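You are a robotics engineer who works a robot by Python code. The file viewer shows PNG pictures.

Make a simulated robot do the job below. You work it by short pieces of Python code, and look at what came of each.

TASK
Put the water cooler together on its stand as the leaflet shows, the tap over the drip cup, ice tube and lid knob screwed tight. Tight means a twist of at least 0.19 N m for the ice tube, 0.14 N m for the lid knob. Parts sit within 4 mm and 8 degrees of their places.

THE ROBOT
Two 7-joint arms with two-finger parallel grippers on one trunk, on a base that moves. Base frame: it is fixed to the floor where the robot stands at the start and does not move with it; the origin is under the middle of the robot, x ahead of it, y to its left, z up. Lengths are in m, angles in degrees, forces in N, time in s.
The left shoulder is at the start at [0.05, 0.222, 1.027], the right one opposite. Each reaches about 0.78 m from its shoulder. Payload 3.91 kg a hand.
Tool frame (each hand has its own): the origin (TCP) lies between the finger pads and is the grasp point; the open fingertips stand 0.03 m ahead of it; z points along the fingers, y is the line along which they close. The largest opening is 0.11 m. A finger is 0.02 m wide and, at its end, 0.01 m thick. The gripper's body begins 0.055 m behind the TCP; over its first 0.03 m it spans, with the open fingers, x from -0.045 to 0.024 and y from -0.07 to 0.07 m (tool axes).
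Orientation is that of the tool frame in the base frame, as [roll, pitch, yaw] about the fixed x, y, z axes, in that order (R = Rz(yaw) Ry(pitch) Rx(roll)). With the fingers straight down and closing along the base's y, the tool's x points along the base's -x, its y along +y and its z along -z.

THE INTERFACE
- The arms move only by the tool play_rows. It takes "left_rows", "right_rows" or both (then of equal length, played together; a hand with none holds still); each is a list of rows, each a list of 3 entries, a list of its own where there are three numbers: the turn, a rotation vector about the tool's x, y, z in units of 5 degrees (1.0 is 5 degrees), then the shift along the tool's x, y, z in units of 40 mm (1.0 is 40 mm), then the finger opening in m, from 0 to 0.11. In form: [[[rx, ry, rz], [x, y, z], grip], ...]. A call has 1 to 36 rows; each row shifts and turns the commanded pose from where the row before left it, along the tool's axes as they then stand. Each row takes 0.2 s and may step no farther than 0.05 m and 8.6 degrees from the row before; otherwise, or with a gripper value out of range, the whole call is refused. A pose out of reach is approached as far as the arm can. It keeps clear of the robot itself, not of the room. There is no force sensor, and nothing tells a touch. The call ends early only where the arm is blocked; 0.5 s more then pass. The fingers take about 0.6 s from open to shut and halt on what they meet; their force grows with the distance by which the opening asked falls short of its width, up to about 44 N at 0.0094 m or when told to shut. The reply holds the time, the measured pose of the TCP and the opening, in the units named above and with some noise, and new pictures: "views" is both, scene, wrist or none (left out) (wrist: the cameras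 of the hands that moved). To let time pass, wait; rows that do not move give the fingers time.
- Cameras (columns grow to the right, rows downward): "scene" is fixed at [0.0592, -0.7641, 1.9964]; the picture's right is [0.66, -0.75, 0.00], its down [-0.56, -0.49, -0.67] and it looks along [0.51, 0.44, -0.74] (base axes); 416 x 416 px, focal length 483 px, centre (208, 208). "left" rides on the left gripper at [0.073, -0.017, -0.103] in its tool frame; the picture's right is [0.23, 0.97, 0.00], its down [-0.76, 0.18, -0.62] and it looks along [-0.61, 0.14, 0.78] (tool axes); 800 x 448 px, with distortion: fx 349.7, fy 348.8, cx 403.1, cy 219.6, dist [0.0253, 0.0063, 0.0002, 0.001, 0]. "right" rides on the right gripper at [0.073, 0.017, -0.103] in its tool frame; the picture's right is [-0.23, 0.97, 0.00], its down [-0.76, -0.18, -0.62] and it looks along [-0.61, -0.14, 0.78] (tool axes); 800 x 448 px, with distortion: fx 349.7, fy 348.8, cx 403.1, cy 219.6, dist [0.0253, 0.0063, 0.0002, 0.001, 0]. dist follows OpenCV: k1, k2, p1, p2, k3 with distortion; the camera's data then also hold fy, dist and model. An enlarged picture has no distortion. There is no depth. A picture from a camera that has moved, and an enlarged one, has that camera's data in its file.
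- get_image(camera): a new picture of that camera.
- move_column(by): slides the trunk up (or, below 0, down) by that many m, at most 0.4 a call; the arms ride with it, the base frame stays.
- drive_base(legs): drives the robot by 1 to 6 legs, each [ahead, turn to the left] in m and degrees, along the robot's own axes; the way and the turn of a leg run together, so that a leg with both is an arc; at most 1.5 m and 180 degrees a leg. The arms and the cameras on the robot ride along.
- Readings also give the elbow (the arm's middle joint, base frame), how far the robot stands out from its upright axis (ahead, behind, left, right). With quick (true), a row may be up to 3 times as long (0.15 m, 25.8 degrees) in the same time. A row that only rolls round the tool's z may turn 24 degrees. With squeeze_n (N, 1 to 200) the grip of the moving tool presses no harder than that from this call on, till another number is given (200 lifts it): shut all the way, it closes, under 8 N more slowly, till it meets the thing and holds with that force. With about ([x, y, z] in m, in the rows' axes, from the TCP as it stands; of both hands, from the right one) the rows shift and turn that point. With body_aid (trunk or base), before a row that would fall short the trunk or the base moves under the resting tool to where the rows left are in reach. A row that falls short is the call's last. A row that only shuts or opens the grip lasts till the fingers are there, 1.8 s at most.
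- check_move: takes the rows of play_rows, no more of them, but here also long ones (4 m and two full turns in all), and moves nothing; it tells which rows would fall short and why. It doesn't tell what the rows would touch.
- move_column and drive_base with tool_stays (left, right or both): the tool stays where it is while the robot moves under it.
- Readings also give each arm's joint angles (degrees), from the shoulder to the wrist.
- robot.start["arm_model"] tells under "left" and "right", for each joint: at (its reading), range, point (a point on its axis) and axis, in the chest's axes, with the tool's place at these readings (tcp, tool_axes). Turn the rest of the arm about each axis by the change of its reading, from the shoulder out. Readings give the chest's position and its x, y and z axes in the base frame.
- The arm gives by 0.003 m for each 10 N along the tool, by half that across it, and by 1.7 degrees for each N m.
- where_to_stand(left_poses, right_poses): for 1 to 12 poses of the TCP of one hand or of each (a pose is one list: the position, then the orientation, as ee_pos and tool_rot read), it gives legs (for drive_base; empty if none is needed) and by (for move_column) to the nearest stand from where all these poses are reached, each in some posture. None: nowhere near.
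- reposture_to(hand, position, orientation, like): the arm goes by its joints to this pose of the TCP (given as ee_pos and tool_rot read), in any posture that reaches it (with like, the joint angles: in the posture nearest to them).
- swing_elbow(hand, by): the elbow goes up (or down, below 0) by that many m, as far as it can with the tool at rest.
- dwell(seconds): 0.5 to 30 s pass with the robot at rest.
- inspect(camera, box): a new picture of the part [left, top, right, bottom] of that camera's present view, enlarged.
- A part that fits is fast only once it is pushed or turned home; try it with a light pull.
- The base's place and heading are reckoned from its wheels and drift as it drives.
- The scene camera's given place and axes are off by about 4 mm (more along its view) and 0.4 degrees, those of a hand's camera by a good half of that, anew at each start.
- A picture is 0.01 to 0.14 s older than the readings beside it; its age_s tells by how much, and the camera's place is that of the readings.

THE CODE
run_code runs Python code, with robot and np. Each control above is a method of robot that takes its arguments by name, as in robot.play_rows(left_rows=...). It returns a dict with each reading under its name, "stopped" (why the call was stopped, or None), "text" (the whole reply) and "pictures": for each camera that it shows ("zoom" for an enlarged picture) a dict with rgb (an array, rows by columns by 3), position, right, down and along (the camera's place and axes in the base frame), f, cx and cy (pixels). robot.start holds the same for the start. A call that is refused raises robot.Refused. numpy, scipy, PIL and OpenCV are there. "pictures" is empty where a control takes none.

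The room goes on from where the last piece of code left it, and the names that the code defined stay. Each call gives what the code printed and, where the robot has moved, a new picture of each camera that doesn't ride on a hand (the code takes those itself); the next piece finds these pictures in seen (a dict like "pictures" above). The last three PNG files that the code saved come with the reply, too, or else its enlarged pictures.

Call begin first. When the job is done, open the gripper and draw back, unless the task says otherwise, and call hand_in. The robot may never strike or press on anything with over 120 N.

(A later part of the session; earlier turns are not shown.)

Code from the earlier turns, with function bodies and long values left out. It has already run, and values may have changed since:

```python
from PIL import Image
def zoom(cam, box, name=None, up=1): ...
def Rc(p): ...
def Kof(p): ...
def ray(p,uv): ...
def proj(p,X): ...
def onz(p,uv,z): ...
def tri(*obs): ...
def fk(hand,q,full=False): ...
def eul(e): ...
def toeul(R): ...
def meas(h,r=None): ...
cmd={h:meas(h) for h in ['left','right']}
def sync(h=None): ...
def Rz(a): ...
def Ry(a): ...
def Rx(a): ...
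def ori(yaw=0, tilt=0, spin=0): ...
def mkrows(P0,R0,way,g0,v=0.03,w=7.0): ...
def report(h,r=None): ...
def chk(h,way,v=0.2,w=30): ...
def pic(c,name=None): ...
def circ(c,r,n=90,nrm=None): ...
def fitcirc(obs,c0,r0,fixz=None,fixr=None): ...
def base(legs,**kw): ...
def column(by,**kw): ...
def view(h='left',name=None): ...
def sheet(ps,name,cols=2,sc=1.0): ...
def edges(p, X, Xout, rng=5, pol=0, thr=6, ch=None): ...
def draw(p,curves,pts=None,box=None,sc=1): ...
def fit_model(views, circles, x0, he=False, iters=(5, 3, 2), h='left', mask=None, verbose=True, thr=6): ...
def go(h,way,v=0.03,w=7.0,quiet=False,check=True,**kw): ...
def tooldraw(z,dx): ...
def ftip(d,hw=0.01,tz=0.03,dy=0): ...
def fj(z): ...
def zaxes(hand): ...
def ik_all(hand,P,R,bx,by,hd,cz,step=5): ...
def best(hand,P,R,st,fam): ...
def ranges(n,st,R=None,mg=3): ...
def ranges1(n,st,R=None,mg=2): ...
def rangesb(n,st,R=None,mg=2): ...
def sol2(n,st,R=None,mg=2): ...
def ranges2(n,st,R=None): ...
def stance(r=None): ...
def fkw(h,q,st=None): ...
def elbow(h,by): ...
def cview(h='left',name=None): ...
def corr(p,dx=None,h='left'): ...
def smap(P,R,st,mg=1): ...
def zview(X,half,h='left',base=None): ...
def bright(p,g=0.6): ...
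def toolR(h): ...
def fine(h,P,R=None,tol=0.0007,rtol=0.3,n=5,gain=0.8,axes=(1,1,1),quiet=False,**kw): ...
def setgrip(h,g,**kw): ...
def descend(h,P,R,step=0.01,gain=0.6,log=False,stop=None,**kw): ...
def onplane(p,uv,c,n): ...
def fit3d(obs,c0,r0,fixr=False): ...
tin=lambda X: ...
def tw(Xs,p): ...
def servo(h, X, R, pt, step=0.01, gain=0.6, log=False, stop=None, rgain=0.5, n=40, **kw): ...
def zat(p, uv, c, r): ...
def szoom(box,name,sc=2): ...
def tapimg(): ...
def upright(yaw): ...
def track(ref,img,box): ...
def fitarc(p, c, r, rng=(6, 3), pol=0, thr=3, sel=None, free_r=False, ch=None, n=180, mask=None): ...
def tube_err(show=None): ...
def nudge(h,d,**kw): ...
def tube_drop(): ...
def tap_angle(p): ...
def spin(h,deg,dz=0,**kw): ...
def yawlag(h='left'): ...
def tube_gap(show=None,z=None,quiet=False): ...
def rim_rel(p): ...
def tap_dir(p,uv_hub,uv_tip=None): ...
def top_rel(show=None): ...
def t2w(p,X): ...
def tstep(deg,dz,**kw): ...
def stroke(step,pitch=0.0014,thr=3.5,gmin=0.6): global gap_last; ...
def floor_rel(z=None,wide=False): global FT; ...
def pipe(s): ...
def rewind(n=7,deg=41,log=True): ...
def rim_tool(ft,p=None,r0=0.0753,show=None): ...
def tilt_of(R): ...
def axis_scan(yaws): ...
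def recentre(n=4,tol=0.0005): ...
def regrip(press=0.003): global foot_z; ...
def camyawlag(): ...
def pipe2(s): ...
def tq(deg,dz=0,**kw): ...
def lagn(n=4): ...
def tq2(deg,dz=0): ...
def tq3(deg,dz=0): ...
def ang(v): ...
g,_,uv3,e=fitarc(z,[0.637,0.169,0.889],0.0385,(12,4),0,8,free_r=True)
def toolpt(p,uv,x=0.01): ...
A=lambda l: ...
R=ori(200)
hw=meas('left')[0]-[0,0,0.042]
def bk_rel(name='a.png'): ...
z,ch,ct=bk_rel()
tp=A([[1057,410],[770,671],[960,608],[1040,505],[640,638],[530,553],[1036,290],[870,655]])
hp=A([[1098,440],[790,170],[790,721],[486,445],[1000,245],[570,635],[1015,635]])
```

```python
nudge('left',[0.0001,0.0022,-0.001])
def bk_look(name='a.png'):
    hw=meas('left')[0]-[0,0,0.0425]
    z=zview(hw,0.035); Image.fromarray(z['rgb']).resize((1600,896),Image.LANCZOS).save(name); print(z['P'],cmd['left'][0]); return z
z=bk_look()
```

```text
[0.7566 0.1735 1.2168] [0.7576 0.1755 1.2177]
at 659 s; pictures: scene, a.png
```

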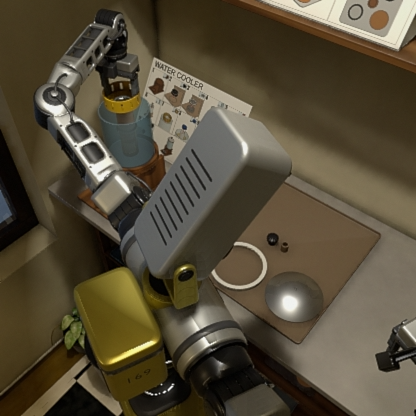

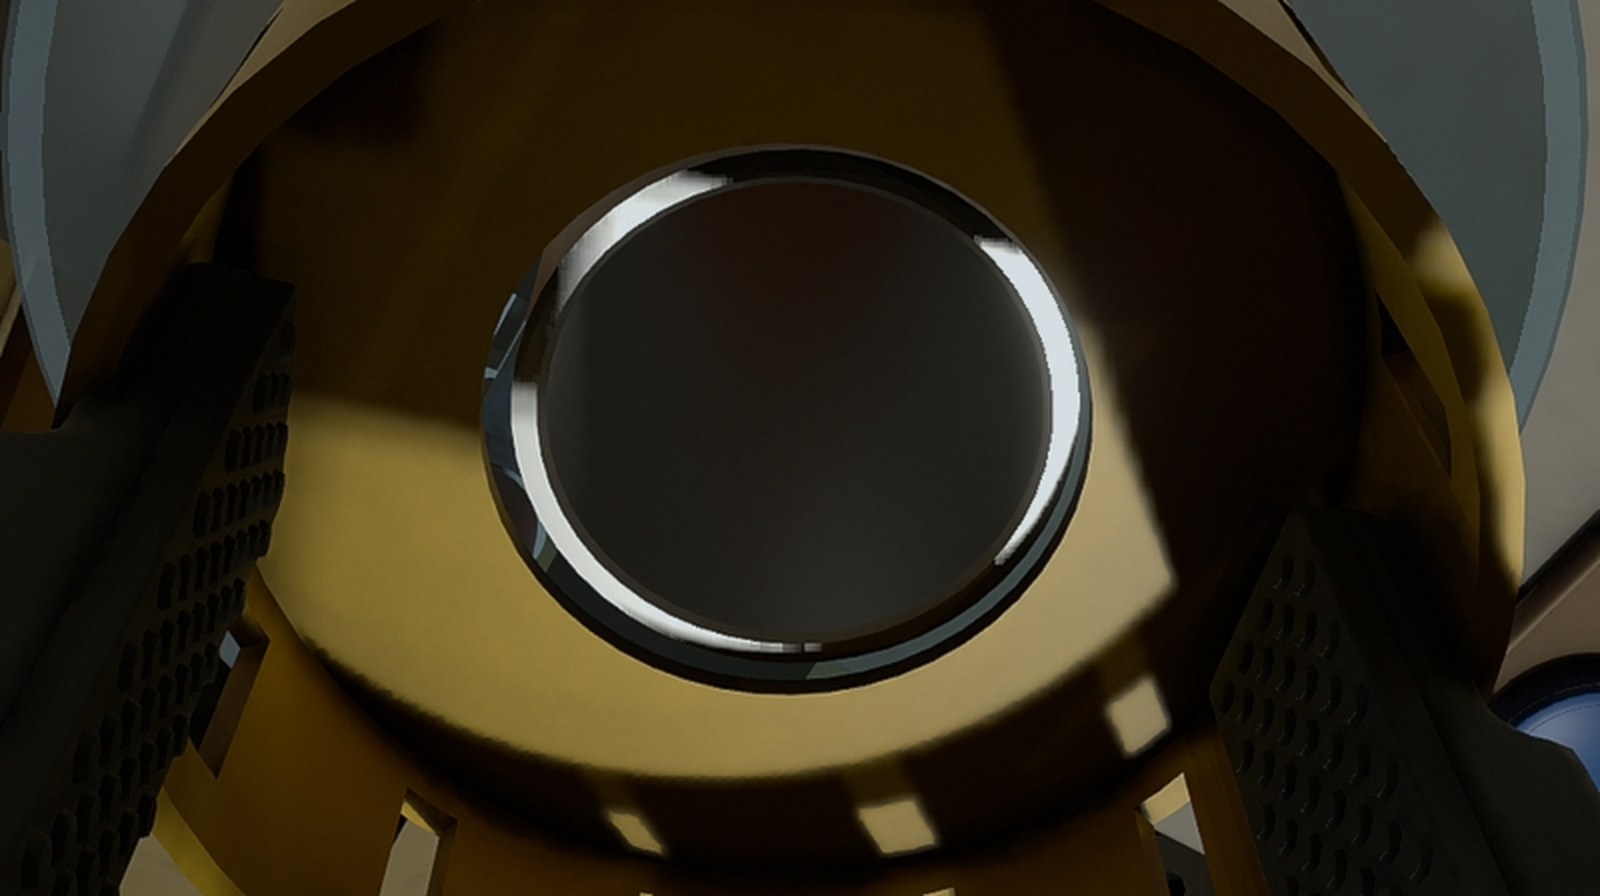

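```python
nudge('left',[0.0,-0.0008,-0.002])
for i in range(3):
    nudge('left',[0,0,-0.003]); P,_=meas('left'); print(P,np.round((P-cmd['left'][0])*1000,1))
z=bk_look()
```

```text
[0.7549 0.1746 1.2117] [-2.7 -0.1 -1. ]
[0.7559 0.1737 1.2077] [-1.7 -1.  -2. ]
[0.7559 0.1738 1.2044] [-1.7 -0.9 -2.3]
[0.756  0.1736 1.2046] [0.7576 0.1747 1.2067]
at 662 s; pictures: scene, a.png
```

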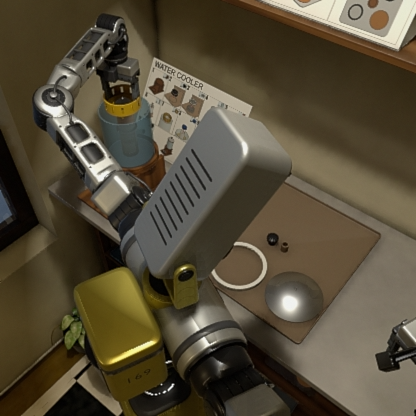

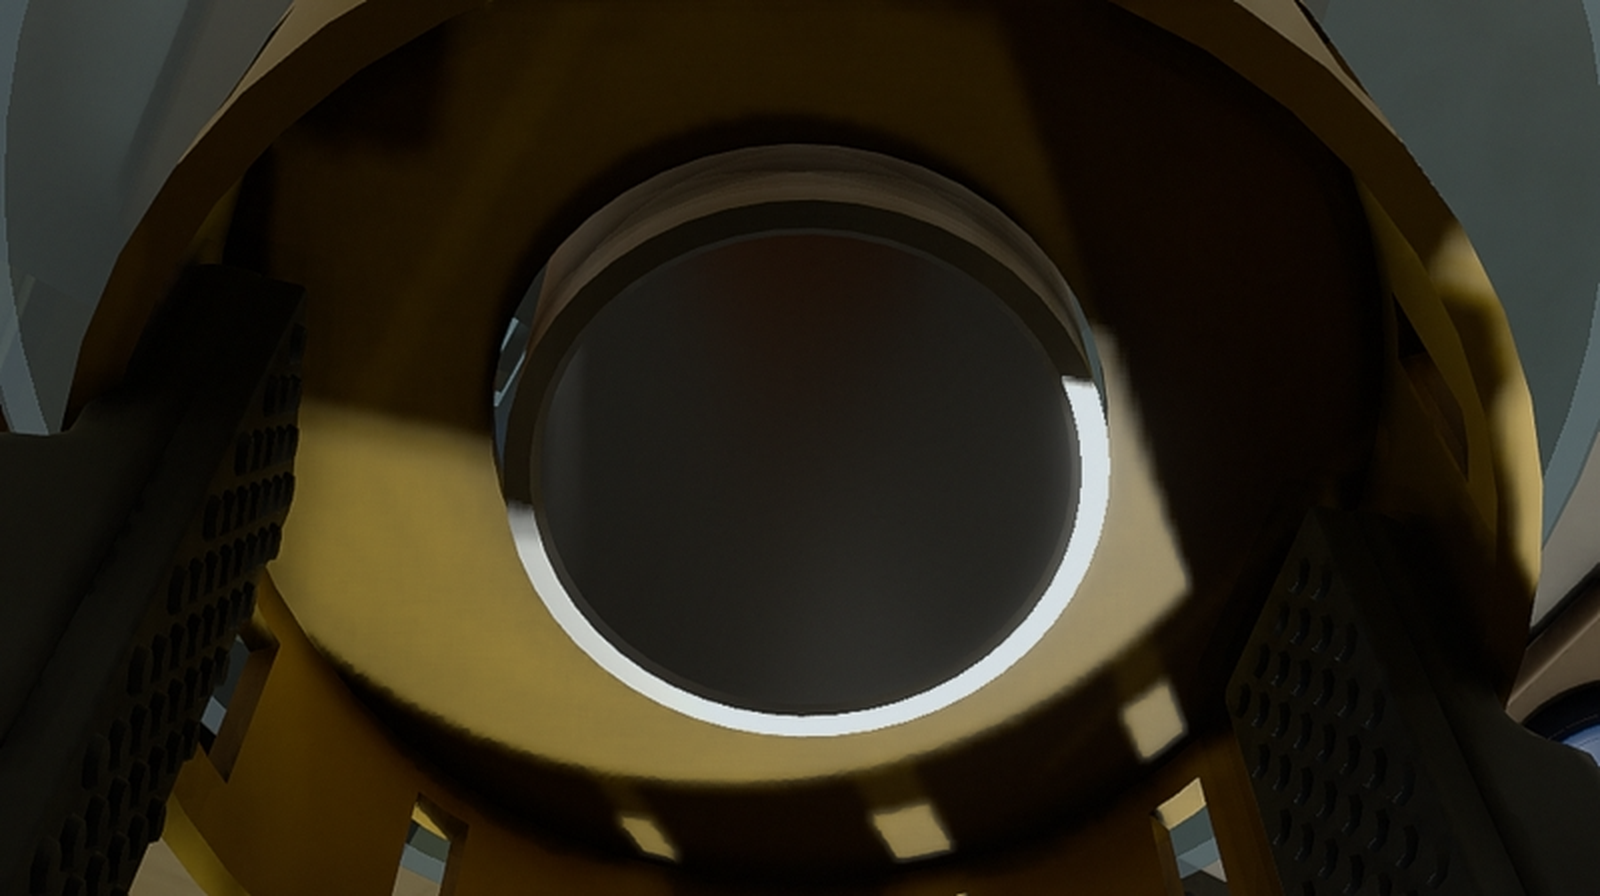

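```python
descend('left',[0.756,0.1731,1.165],R,step=0.008,gain=0.4,log=True,stop=0.004)
z=bk_look('a.png')
descend('left',[0.756,0.1731,1.134],R,step=0.008,gain=0.4,log=True,stop=0.004)
z=bk_look('b.png')
```

```text
z 1.1972 lag -1.5 xy [0.  0.6] rot [ 0.   0.  -0.2]
 z 1.1896 lag -1.1 xy [-1.  0.] rot [-0.  -0.   0.3]
 z 1.1814 lag -1.3 xy [ 1.3 -0.9] rot [-0.  -0.   0.3]
 z 1.1740 lag -0.7 xy [-0.2  2.3] rot [-0.09 -0.03 -0.2 ]
 z 1.1658 lag -0.9 xy [-0.7 -0.7] rot [ 0.   0.  -0.2]
 z 1.1656 lag -0.3 xy [-0.1  1. ] rot [-0.09 -0.03 -0.2 ]
[0.7559 0.1741 1.1656] [0.7579 0.174  1.1659]
 z 1.1572 lag -0.7 xy [ 0.  -0.6] rot [-0.03  0.09  0.3 ]
 z 1.1485 lag -1.4 xy [-1.2  0.8] rot [-0.13  0.06  0.3 ]
 z 1.1408 lag -1.1 xy [-0.1 -0.3] rot [-0.03  0.09 -0.2 ]
 z 1.1343 lag -0.8 xy [ 0.7 -1.2] rot [-0.07  0.19 -0.2 ]
[0.757  0.1713 1.1337] [0.7584 0.1736 1.1351]
at 669 s; pictures: scene, a.png, b.png
```

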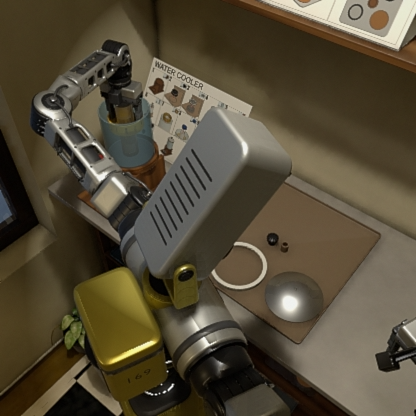

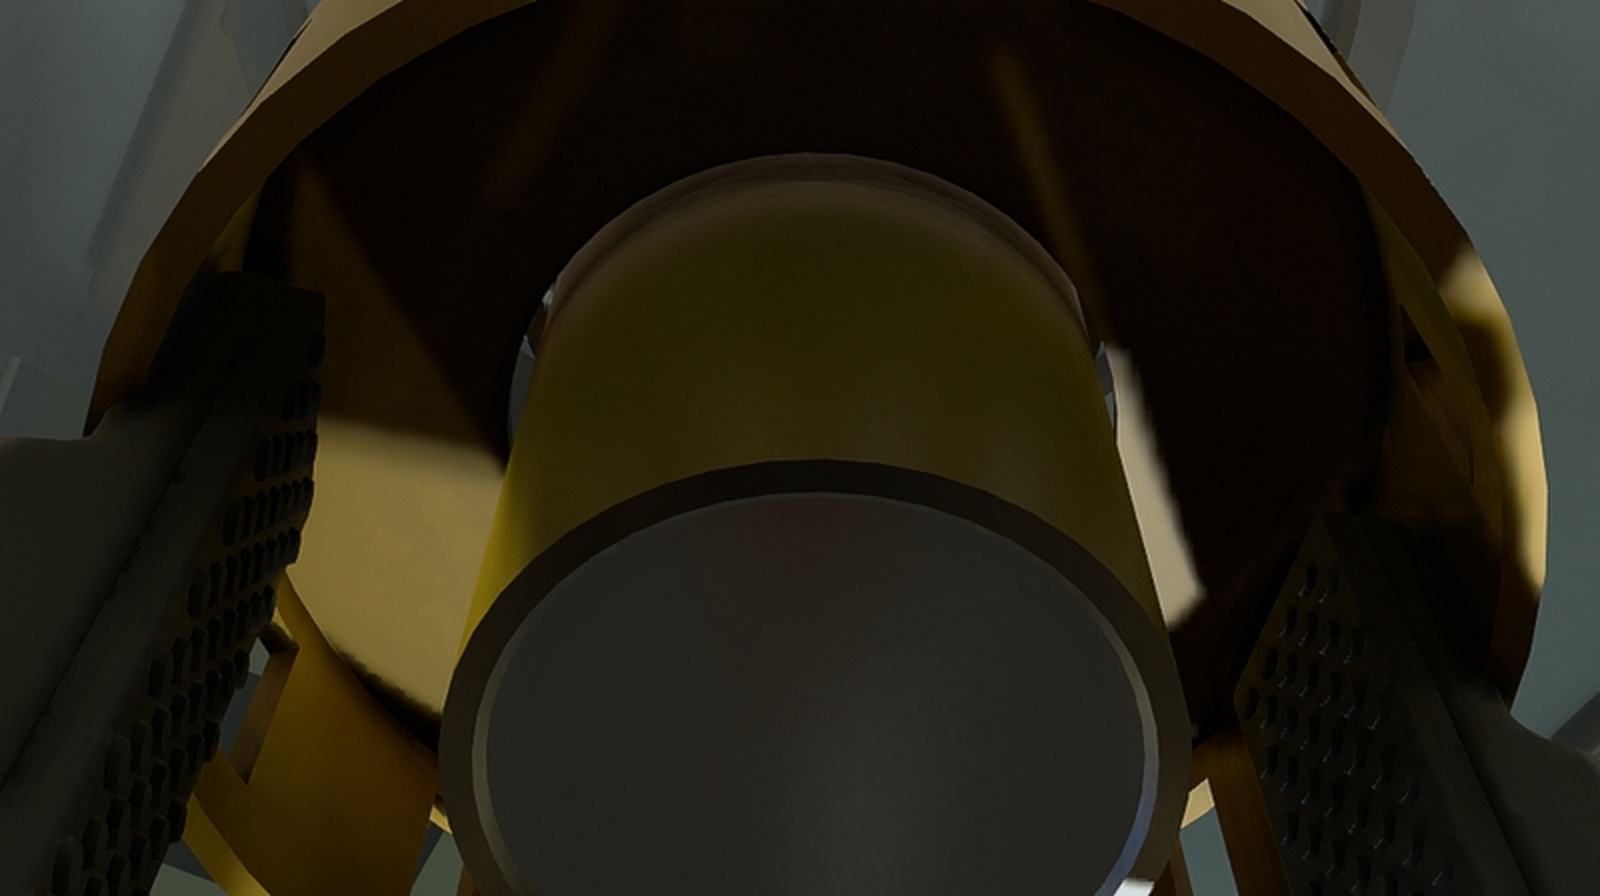

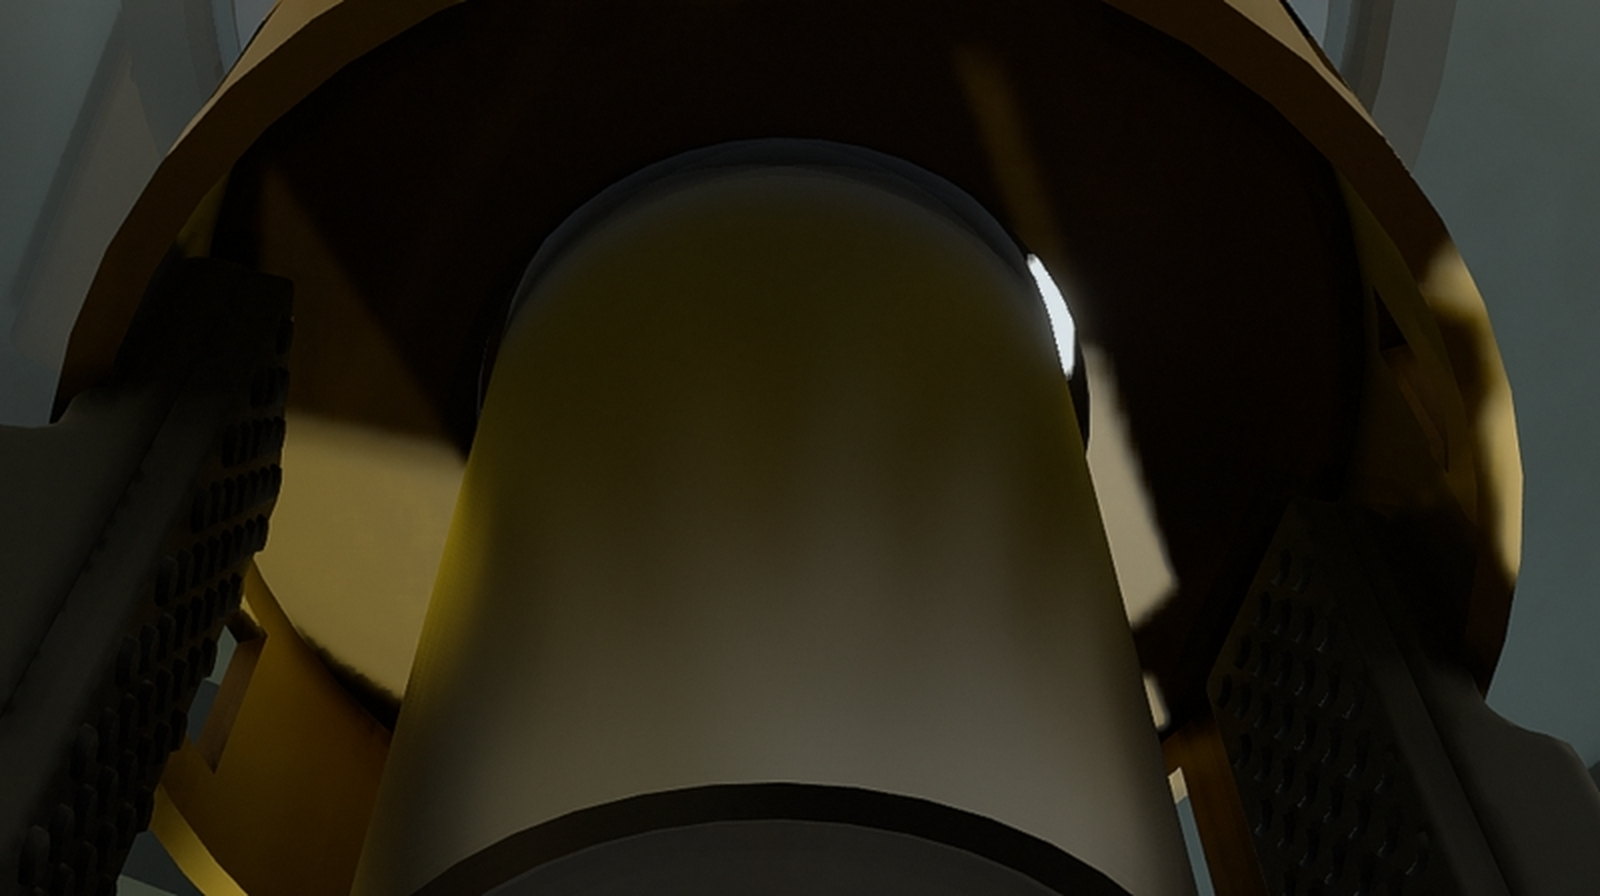

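```python
pb=cview('left')
for i in range(8):
    nudge('left',[0,0,-0.002]); q=cview('left'); P=q['P']; lag=(P-cmd['left'][0])*1000
    print(P,np.round(lag,1),track(pb['rgb'],q['rgb'],[340,25,460,75]))
    if lag[2]>2.8: break
Image.fromarray(q['rgb']).save('a.png')
s=szoom([85,85,175,175],'b.png',2)
```

```text
[0.756  0.174  1.1314] [-2.4  0.4 -1.7] (array([-0.0016,  0.003 ]), np.float32(0.9996377))
[0.7575 0.1738 1.1311] [-0.9  0.2  0. ] (array([-0.0059,  0.0063]), np.float32(0.99836135))
[0.7574 0.1738 1.131 ] [-1.   0.2  1.9] (array([-0.0047,  0.0072]), np.float32(0.99838126))
[0.7574 0.1738 1.131 ] [-1.   0.2  3.9] (array([0.0107, 0.002 ]), np.float32(0.998428))
at 673 s; pictures: scene, a.png, b.png
```

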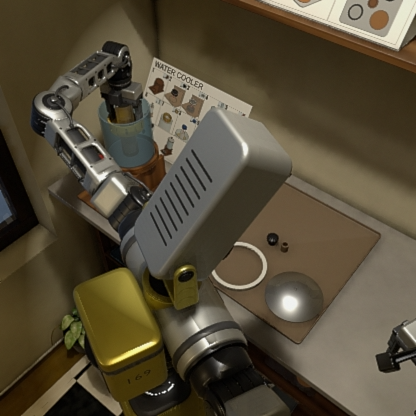

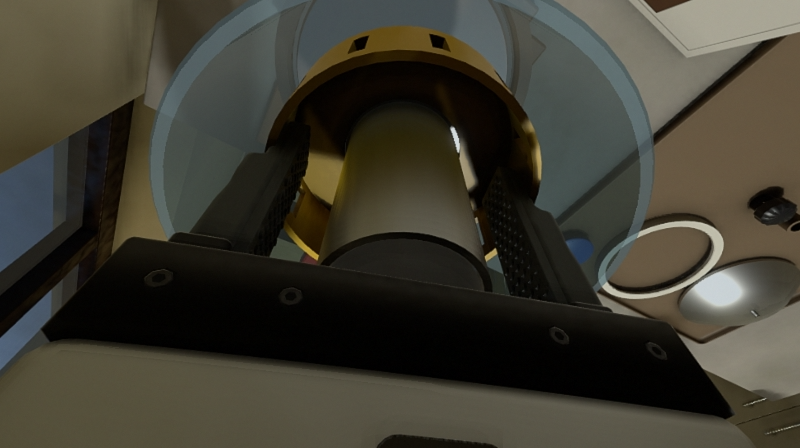

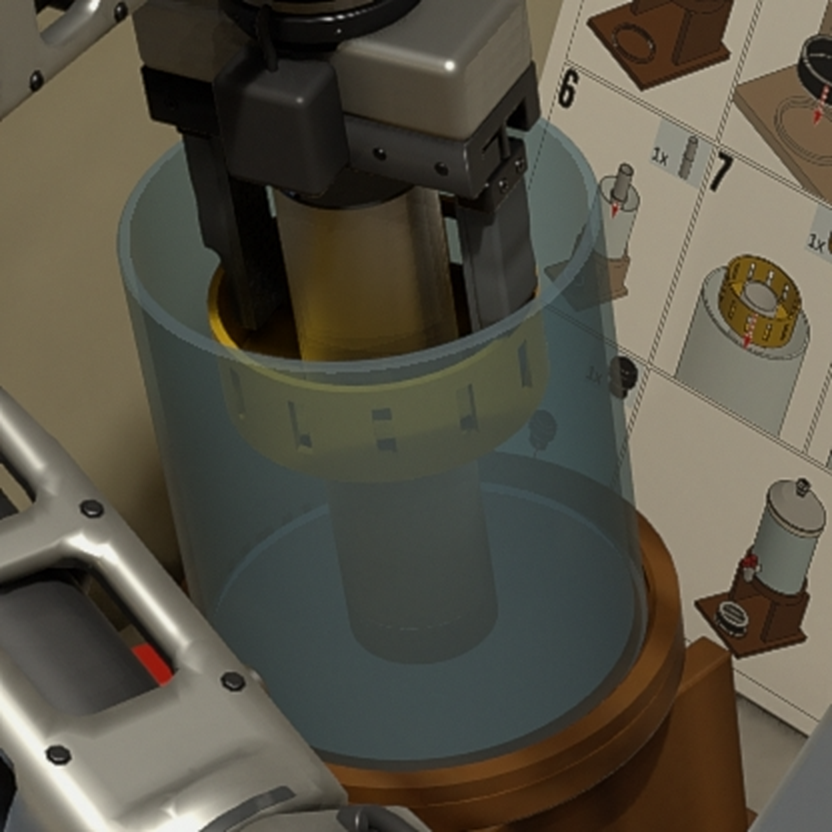

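```python
nudge('left',[0,0,0.0035])
q0=cview('left'); z0=bk_look('a.png')
setgrip('left',0.066)
q1=cview('left'); print(q0['P'],q1['P'],track(q0['rgb'],q1['rgb'],[340,25,460,75]))
z1=bk_look('b.png')
```

```text
[0.7574 0.1738 1.131 ] [0.7584 0.1736 1.1306]
grip 0.0657 [0.7574, 0.1737, 1.1309] [-180.0, 0.1, 19.9]
[0.7574 0.1738 1.131 ] [0.7574 0.1738 1.131 ] (array([-0.1158, -0.1358]), np.float32(0.99713594))
[0.7574 0.1738 1.1311] [0.7584 0.1736 1.1306]
at 676 s; pictures: scene, a.png, b.png
```

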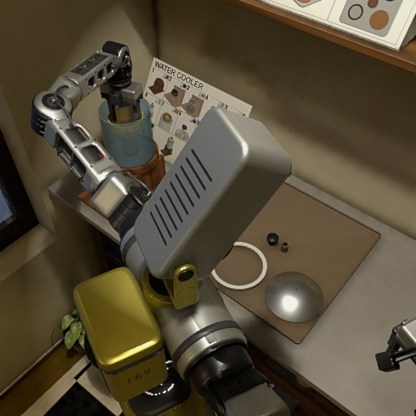

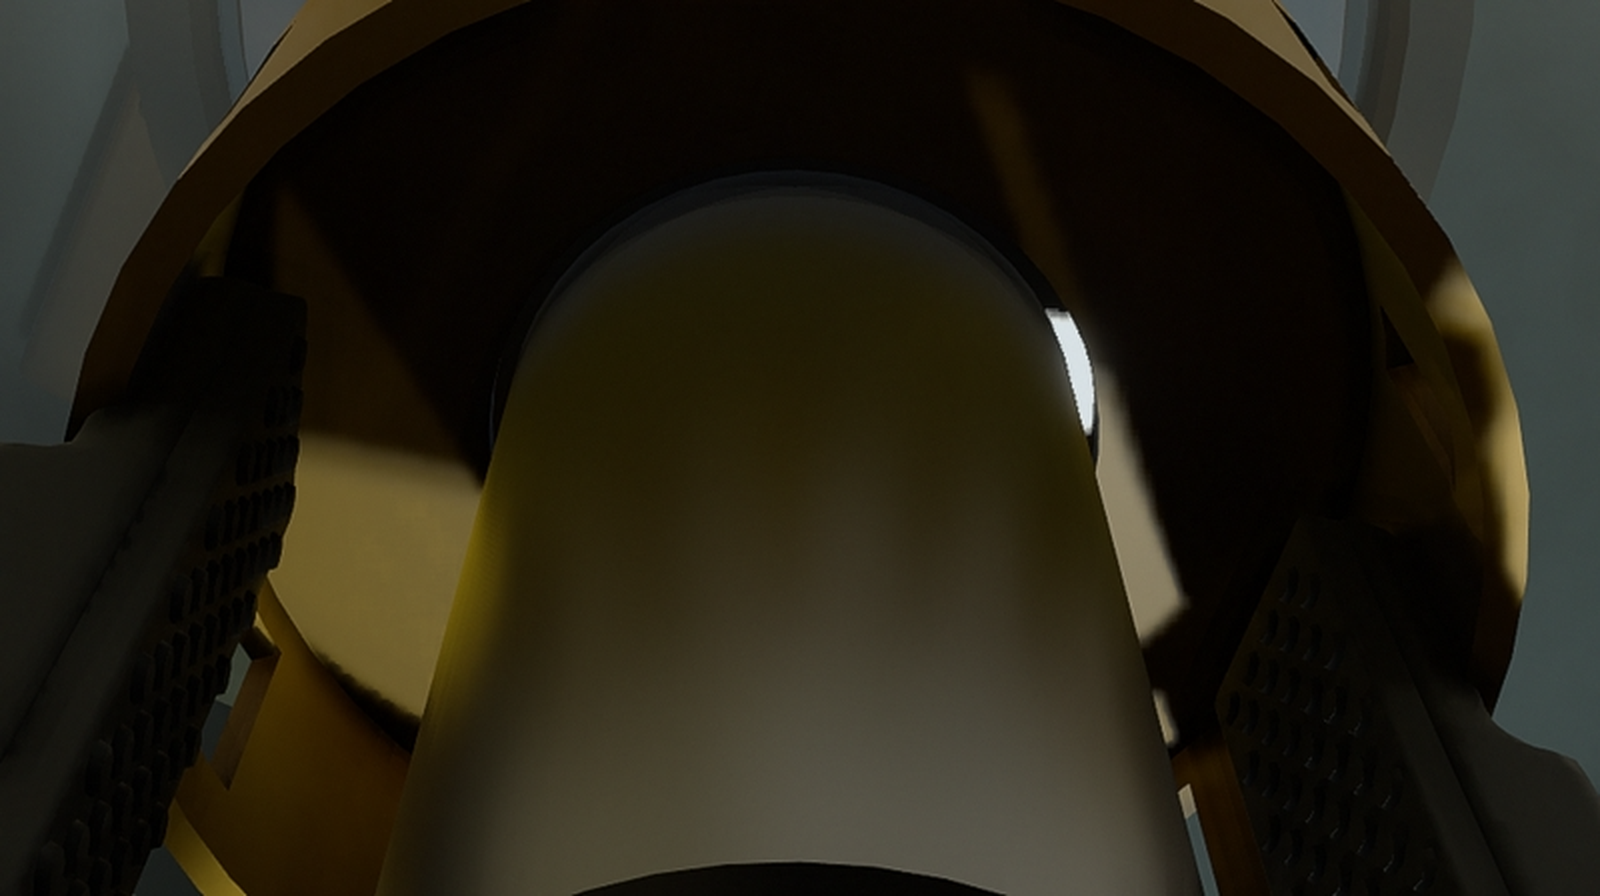

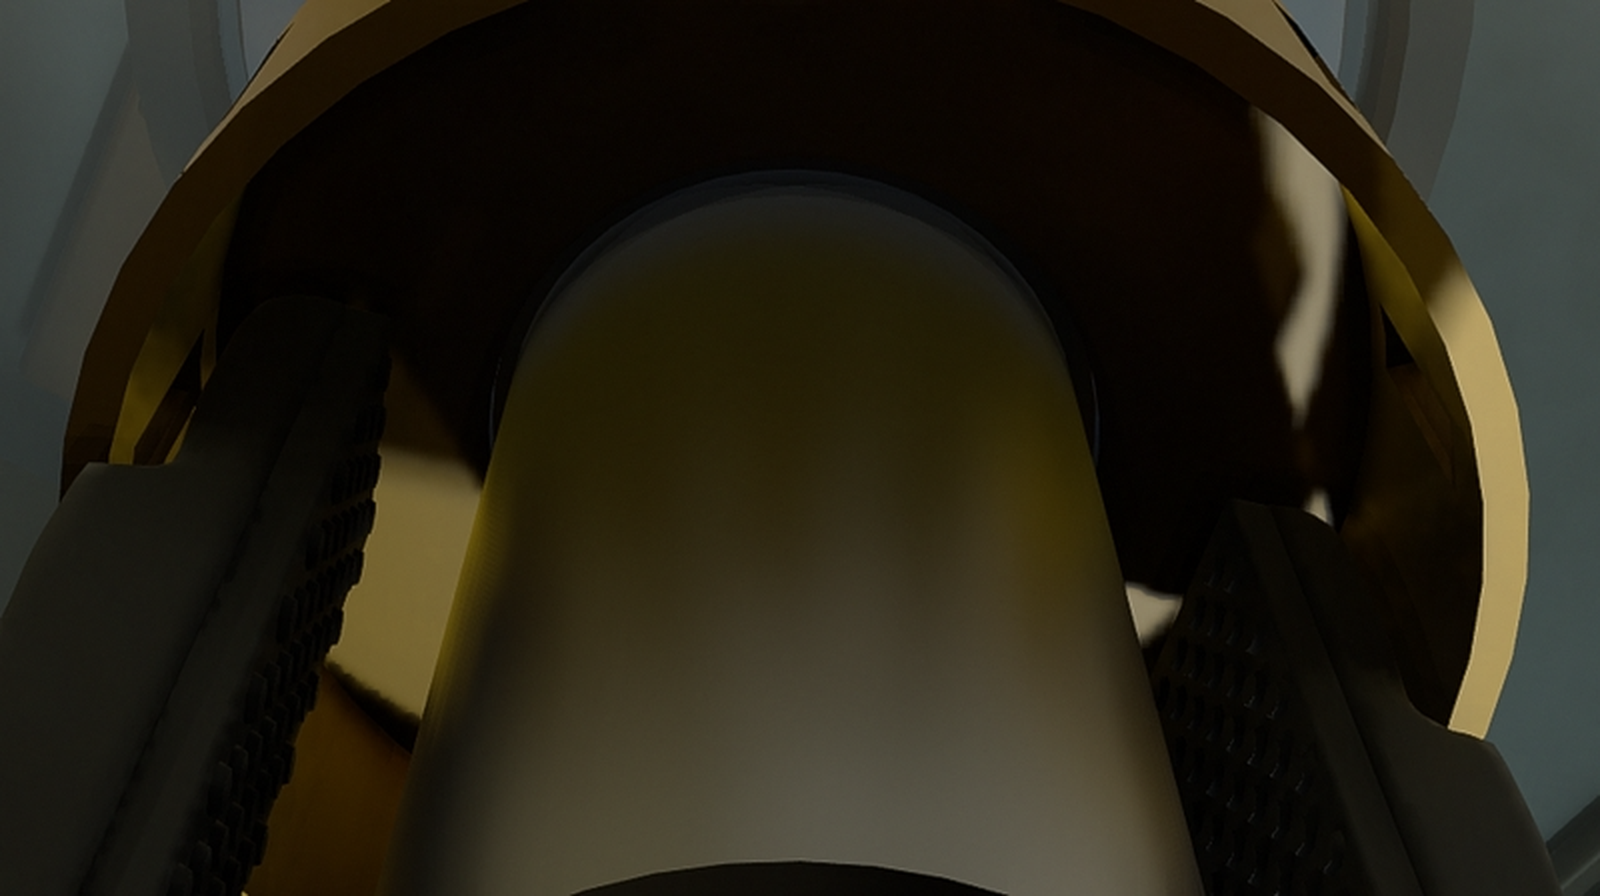

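```python
P,R=cmd['left']
go('left',[(P+[0,0,0.10],R)],v=0.015)
pz=zview([0.756,0.1716,1.13],0.08); Image.fromarray(pz['rgb']).resize((1600,896),Image.LANCZOS).save('a.png')
go('left',[([0.77,0.03,1.235],ori(200)),([0.76,-0.06,1.18],ori(200))],v=0.03)
s=szoom([70,85,190,205],'b.png',2)
```

```text
left pos [0.7558 0.1733 1.2296] rot [-180.0, 0.1, 19.9] dP(mm) [-2.6 -0.3 -1. ] dR [-0.3   0.12  0.02] w 0.0657 q [35.7, 119.6, -37.1, 65.6, -69.0, 101.7, 1.4] elb [0.4973, 0.0655, 1.3541] chest [0.3327, -0.3928, 1.2333] t 678.1
left pos [ 0.7598 -0.0594  1.1759] rot [-179.9, 0.0, 19.9] dP(mm) [-0.2  0.6 -4.1] dR [ 0.09  0.03 -0.1 ] w 0.0657 q [32.4, 121.2, -26.8, 113.0, -62.5, 88.3, 48.3] elb [0.4963, 0.059, 1.3665] chest [0.3325, -0.3917, 1.2329] t 680.9
at 681 s; pictures: scene, a.png, b.png
```

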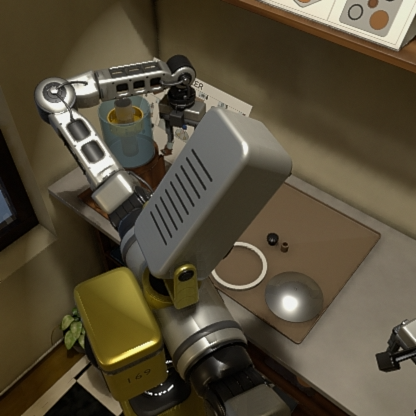

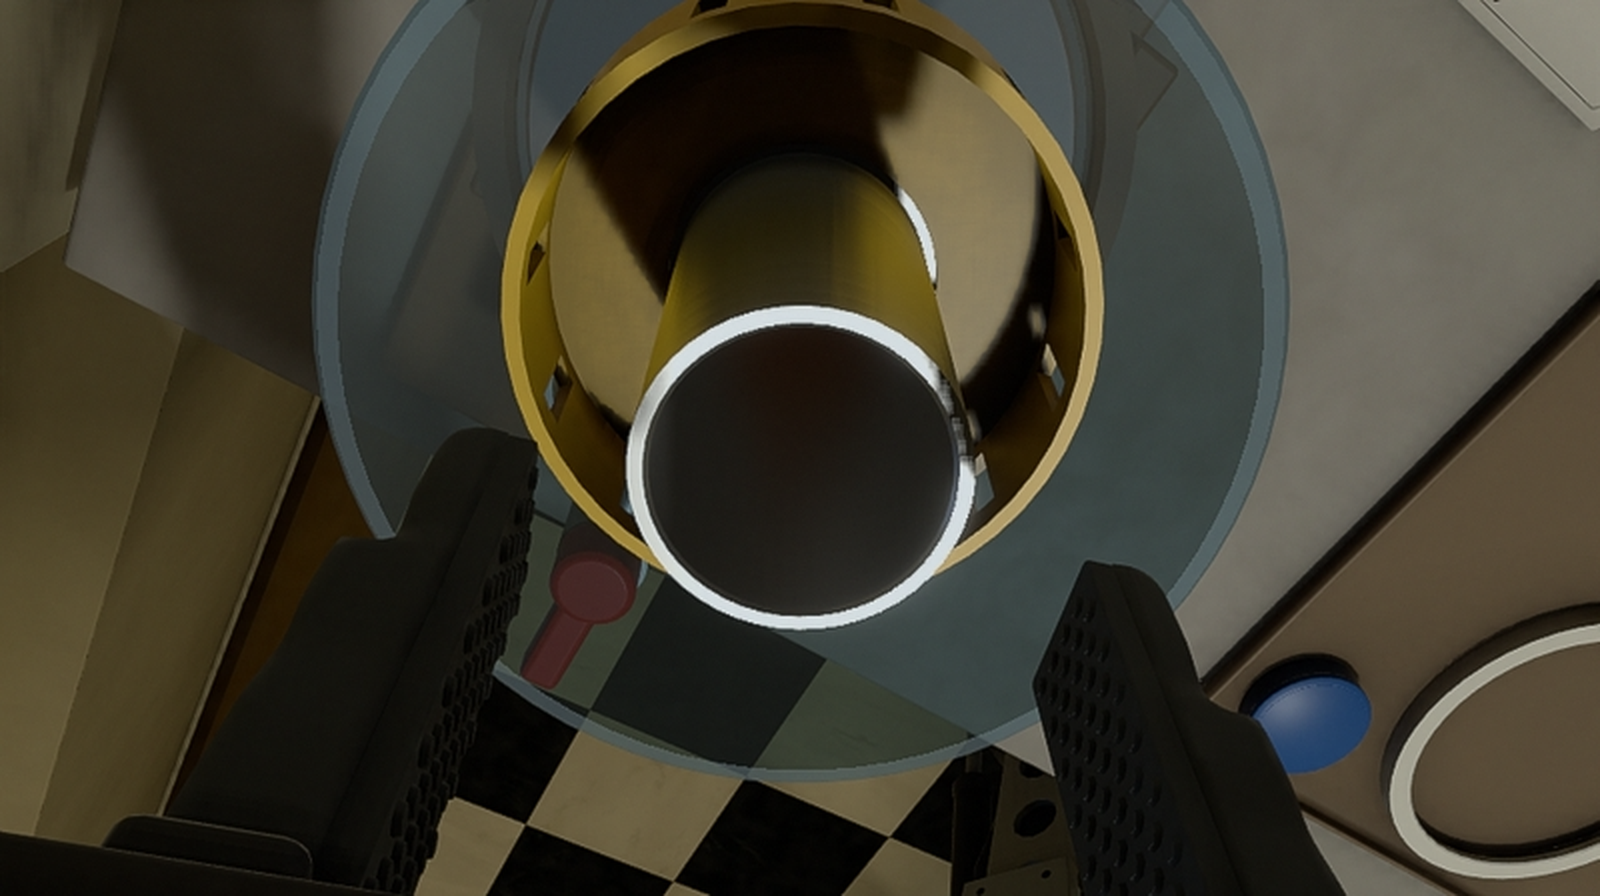

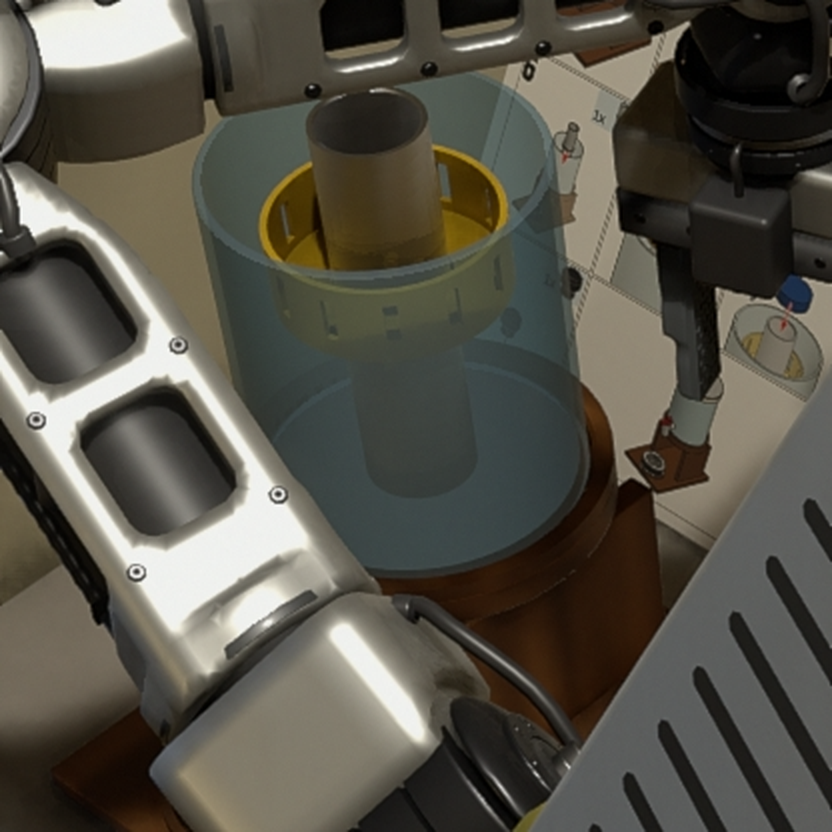

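```python
st=stance()
for hd,cz in [(st[2],1.233),(-15,1.233),(-10,1.233),(-30,1.233),(-22,1.15),(-35,1.12),(-40,1.1)]:
    for z_ in (0.96,0.89):
        print(round(hd),cz,z_,smap(np.array([0.665,-0.18,z_]),ori(200),(st[0],st[1],hd,cz)))
c=onz(pz,np.array([1310,722])/2,0.873); print(c)
```

```text
-22 1.233 0.96 ...............|...............
-22 1.233 0.89 ...............|.11111111111111
-15 1.233 0.96 ...............|..0111111.11110
-15 1.233 0.89 ...............|..02110...22222
-10 1.233 0.96 ...............|...02222...2221
-10 1.233 0.89 ...............|...010.....3333
-30 1.233 0.96 ...............|...............
-30 1.233 0.89 ...............|.11111111.01111
-22 1.15 0.96 ...............|...............
-22 1.15 0.89 ...............|...............
-35 1.12 0.96 ...............|...............
-35 1.12 0.89 ...............|...............
-40 1.1 0.96 ...............|...............
-40 1.1 0.89 ...............|...............
[ 0.6632 -0.1766  0.873 ]
at 681 s; pictures: none, as the robot has not moved
```

```python
r=base([[0,7.5]])
CP=np.array([0.663,-0.177,0.873])
setgrip('left',0.09)
way=[([0.72,-0.10,1.06],ori(200)),([CP[0],CP[1],0.95],ori(200))]
chk('left',way+[([CP[0],CP[1],0.888],ori(200))])
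```

```text
None [0.3334, -0.3883, -14.5] [0.3325, -0.3921, 1.2329] 682.0 [0.369, 0.293, 0.553, 0.558]
grip 0.0901 [0.7153, -0.0097, 1.1762] [180.0, 0.0, 27.4]
every row is in reach
at 683 s; pictures: scene
```

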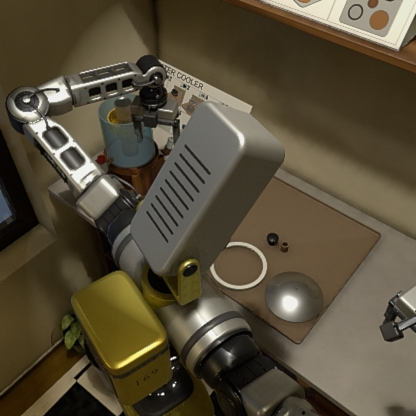

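```python
go('left',[([0.72,-0.08,1.12],ori(200))],v=0.025)
go('left',[([0.705,-0.12,1.06],ori(200))],v=0.025)
```

```text
left pos [ 0.7182 -0.0802  1.1193] rot [179.8, -0.1, 20.3] dP(mm) [-1.8 -0.2 -0.7] dR [-0.15 -0.16  0.3 ] w 0.0901 q [21.5, 113.1, -18.6, 123.6, -69.6, 81.9, 58.9] elb [0.4817, 0.0847, 1.3424] chest [0.3327, -0.3918, 1.2329] t 683.7
left pos [ 0.7041 -0.1203  1.0609] rot [179.9, -0.1, 20.3] dP(mm) [-0.9 -0.3  0.9] dR [-0.06 -0.13  0.3 ] w 0.0901 q [10.6, 106.1, -14.7, 131.7, -80.4, 76.7, 71.8] elb [0.5151, 0.0886, 1.3149] chest [0.3324, -0.3917, 1.2329] t 684.8
at 685 s; pictures: scene
```

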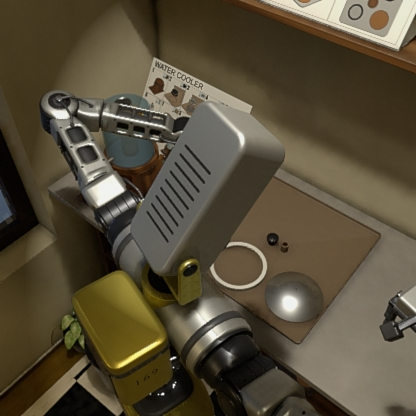

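```python
go('left',[([0.68,-0.16,0.99],ori(200))],v=0.025)
go('left',[([CP[0],CP[1],0.94],ori(200))],v=0.025)
za=zview(CP-[0,0,0.005],0.05); Image.fromarray(za['rgb']).resize((1600,896),Image.LANCZOS).save('a.png')
go('left',[([CP[0],CP[1],0.94],ori(110))],v=0.025,w=8)
zb=zview(CP-[0,0,0.005],0.05); Image.fromarray(zb['rgb']).resize((1600,896),Image.LANCZOS).save('b.png')
```

```text
left pos [ 0.68   -0.1608  0.9905] rot [179.8, -0.1, 20.2] dP(mm) [-0.  -0.8  0.5] dR [-0.15 -0.16  0.2 ] w 0.0901 q [-28.2, 103.4, 9.6, 137.4, -96.2, 68.2, 87.8] elb [0.5602, 0.0777, 1.2901] chest [0.3324, -0.3912, 1.2339] t 686.1
left pos [ 0.6619 -0.1797  0.9402] rot [179.8, -0.1, 20.2] dP(mm) [-1.1 -2.7  0.2] dR [-0.15 -0.16  0.2 ] w 0.0901 q [-48.9, 112.2, 15.5, 138.0, -107.9, 55.7, 100.8] elb [0.6031, 0.0485, 1.2965] chest [0.3325, -0.3913, 1.2339] t 687.1
left pos [ 0.663  -0.1772  0.9396] rot [-179.9, -0.1, -70.1] dP(mm) [ 0.  -0.2 -0.4] dR [-0.06 -0.13 -0.1 ] w 0.0901 q [-44.5, 122.8, 7.0, 137.5, -106.3, 45.0, 14.1] elb [0.6227, 0.0186, 1.3368] chest [0.3325, -0.3914, 1.2339] t 690.4
at 691 s; pictures: scene, a.png, b.png
```

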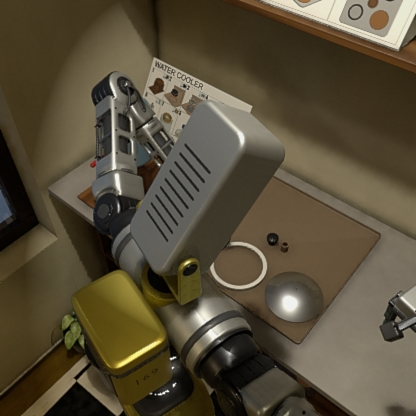

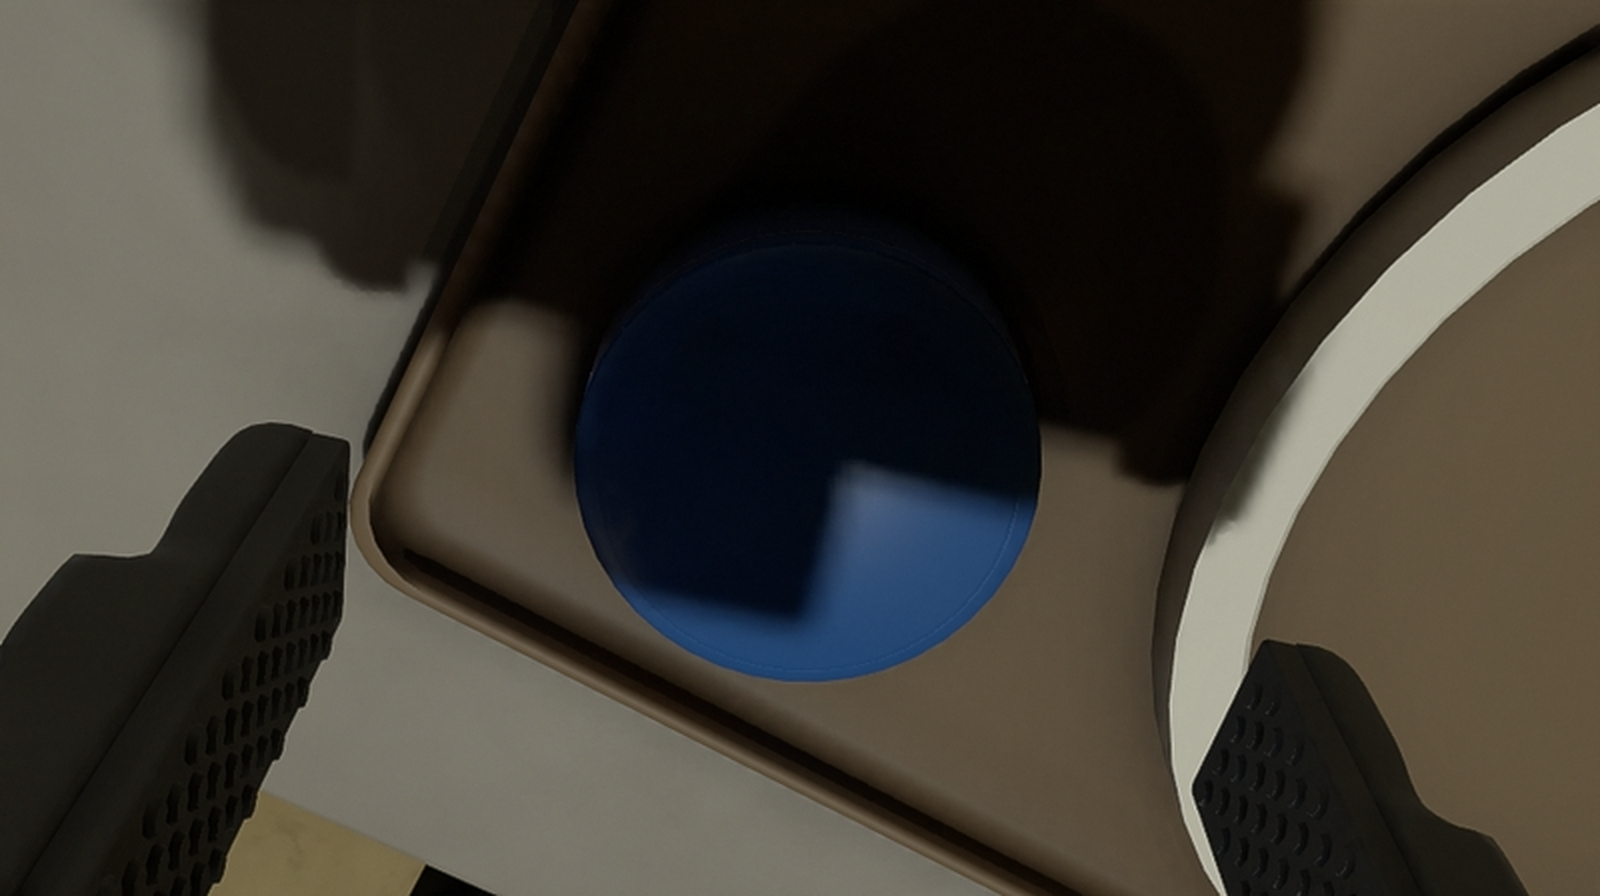

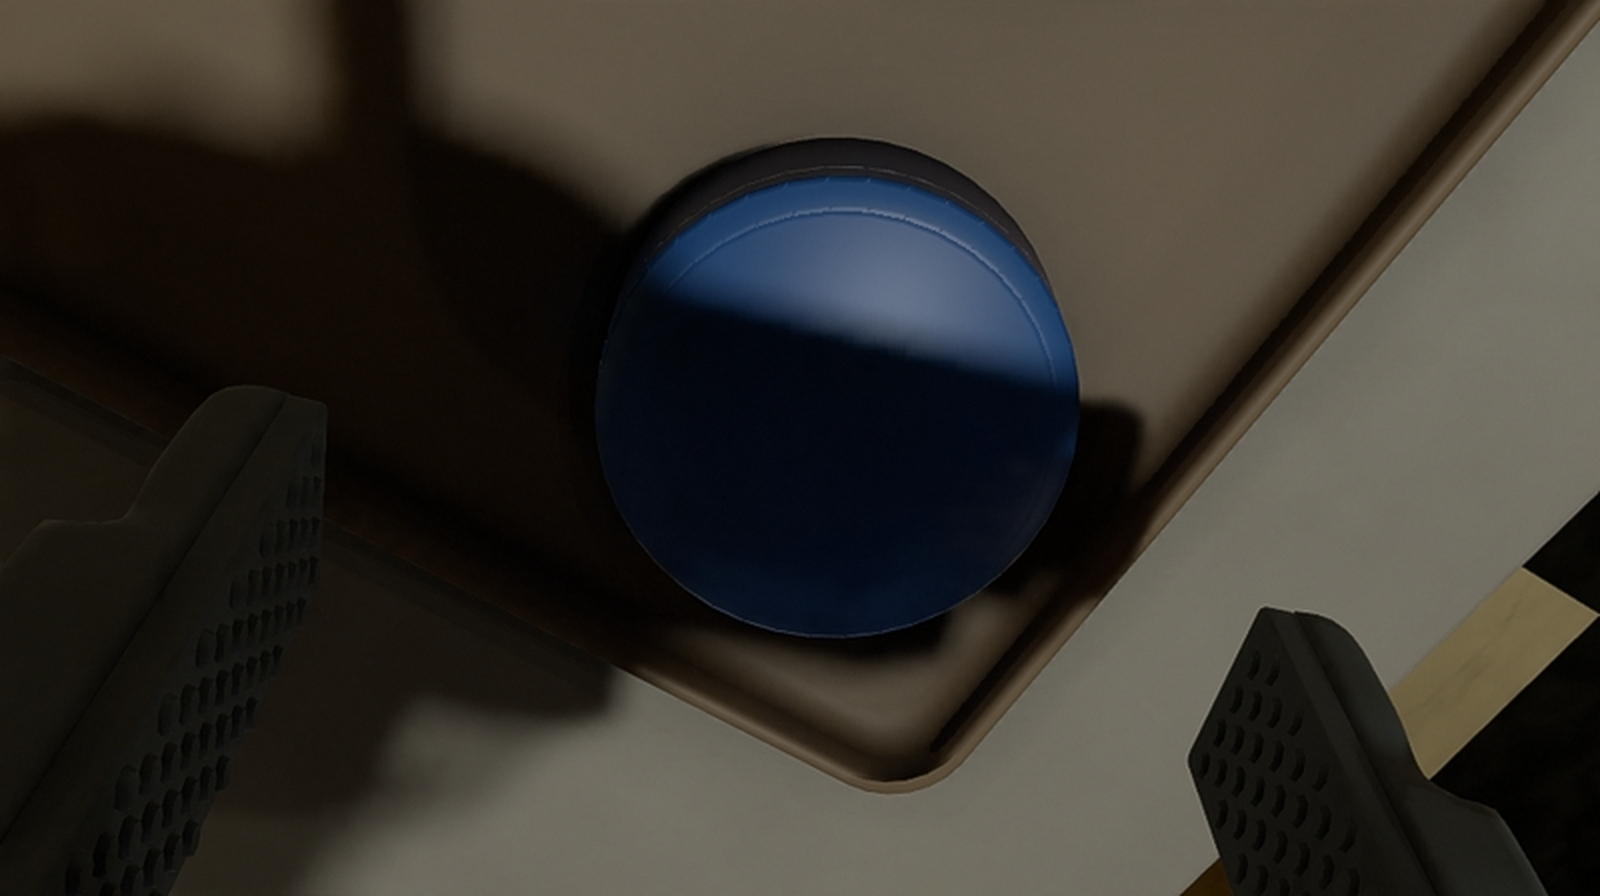

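```python
f=fitcirc([(za,A([[576,455],[1041,460],[808,682],[808,243],[640,615],[975,620]])),(zb,A([[596,405],[1080,400],[838,636],[845,177],[670,577],[1005,573]]))],[0.663,-0.177,0.873],0.029); print('top',f)
print('bottom edge',onz(zb,A([[838,138]]),0.8535), np.linalg.norm(onz(zb,A([[838,138]]),0.8535)[:2]-f[0][:2]))
print('tray corner',onz(zb,A([[890,785],[620,660],[1200,470],[1560,40]]),0.861))
print('ring',onz(za,A([[1170,700],[1215,490],[1400,260]]),0.865))
print('tray a',onz(za,A([[360,510],[700,745],[480,220]]),0.861))
```

```text
top (array([ 0.6598, -0.1809,  0.8673,  0.0292]), np.float64(0.0005655848983635172))
bottom edge [ 0.6771 -0.2059  0.8535] 0.030437220724982044
tray corner [[ 0.6207 -0.1371  0.861 ]
 [ 0.6649 -0.134   0.861 ]
 [ 0.617  -0.2     0.861 ]
 [ 0.6191 -0.2585  0.861 ]]
ring [[ 0.6591 -0.2415  0.865 ]
 [ 0.6859 -0.2248  0.865 ]
 [ 0.7186 -0.2229  0.865 ]]
tray a [[ 0.6212 -0.1354  0.861 ]
 [ 0.6138 -0.1916  0.861 ]
 [ 0.6628 -0.1326  0.861 ]]
at 691 s; pictures: none, as the robot has not moved
```

```python
CP=np.array([0.6598,-0.1809,0.8675]); R=ori(219)
setgrip('left',0.066)
go('left',[([CP[0],CP[1],0.915],R)],v=0.02,w=8)
fine('left',[CP[0],CP[1],0.908],R)
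z=zview(CP,0.055); 
Image.fromarray(draw(z,[circ(CP,0.0292)],sc=2)).save('a.png')
c,r_,uv,e=fitarc(z,CP,0.0292,(10,4),0,2,sel=lambda d:d<0.2,ch=2); print(c,e,z['P'])
```

```text
grip 0.0663 [0.6631, -0.1772, 0.9396] [179.9, -0.1, -69.7]
left pos [ 0.6581 -0.1821  0.9144] rot [180.0, 0.1, 39.2] dP(mm) [-1.7 -1.2 -0.6] dR [-0.06  0.08  0.2 ] w 0.0663 q [-57.2, 115.9, 17.5, 135.9, -113.0, 51.1, 124.6] elb [0.6256, 0.0391, 1.2903] chest [0.3328, -0.3915, 1.2342] t 694.8
fine [ 0.658  -0.1795  0.9068] err [-1.8  1.4 -1.2] rot err [-0.14  0.02 -0.2 ] aim-meas [ 1.2 -1.3  0.8] w 0.0663
Traceback (most recent call last):
  File "code156", line 7, in <module>
    c,r_,uv,e=fitarc(z,CP,0.0292,(10,4),0,2,sel=lambda d:d<0.2,ch=2); print(c,e,z['P'])
              ~~~~~~^^^^^^^^^^^^^^^^^^^^^^^^^^^^^^^^^^^^^^^^^^^^^^^^
  File "code101", line 6, in fitarc
    uv,idx=edges(p,circ(c,r,n),circ(c,r+1e-3,n),g,pol,thr,ch)
           ~~~~~^^^^^^^^^^^^^^^^^^^^^^^^^^^^^^^^^^^^^^^^^^^^^
  File "code20", line 16, in edges
    chans=[img.mean(2)] if ch is None else [img@np.array(ch,float)]
                                            ~~~^~~~~~~~~~~~~~~~~~~
ValueError: matmul: Input operand 1 does not have enough dimensions (has 0, gufunc core with signature (n?,k),(k,m?)->(n?,m?) requires 1)
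at 698 s; pictures: scene, a.png
```

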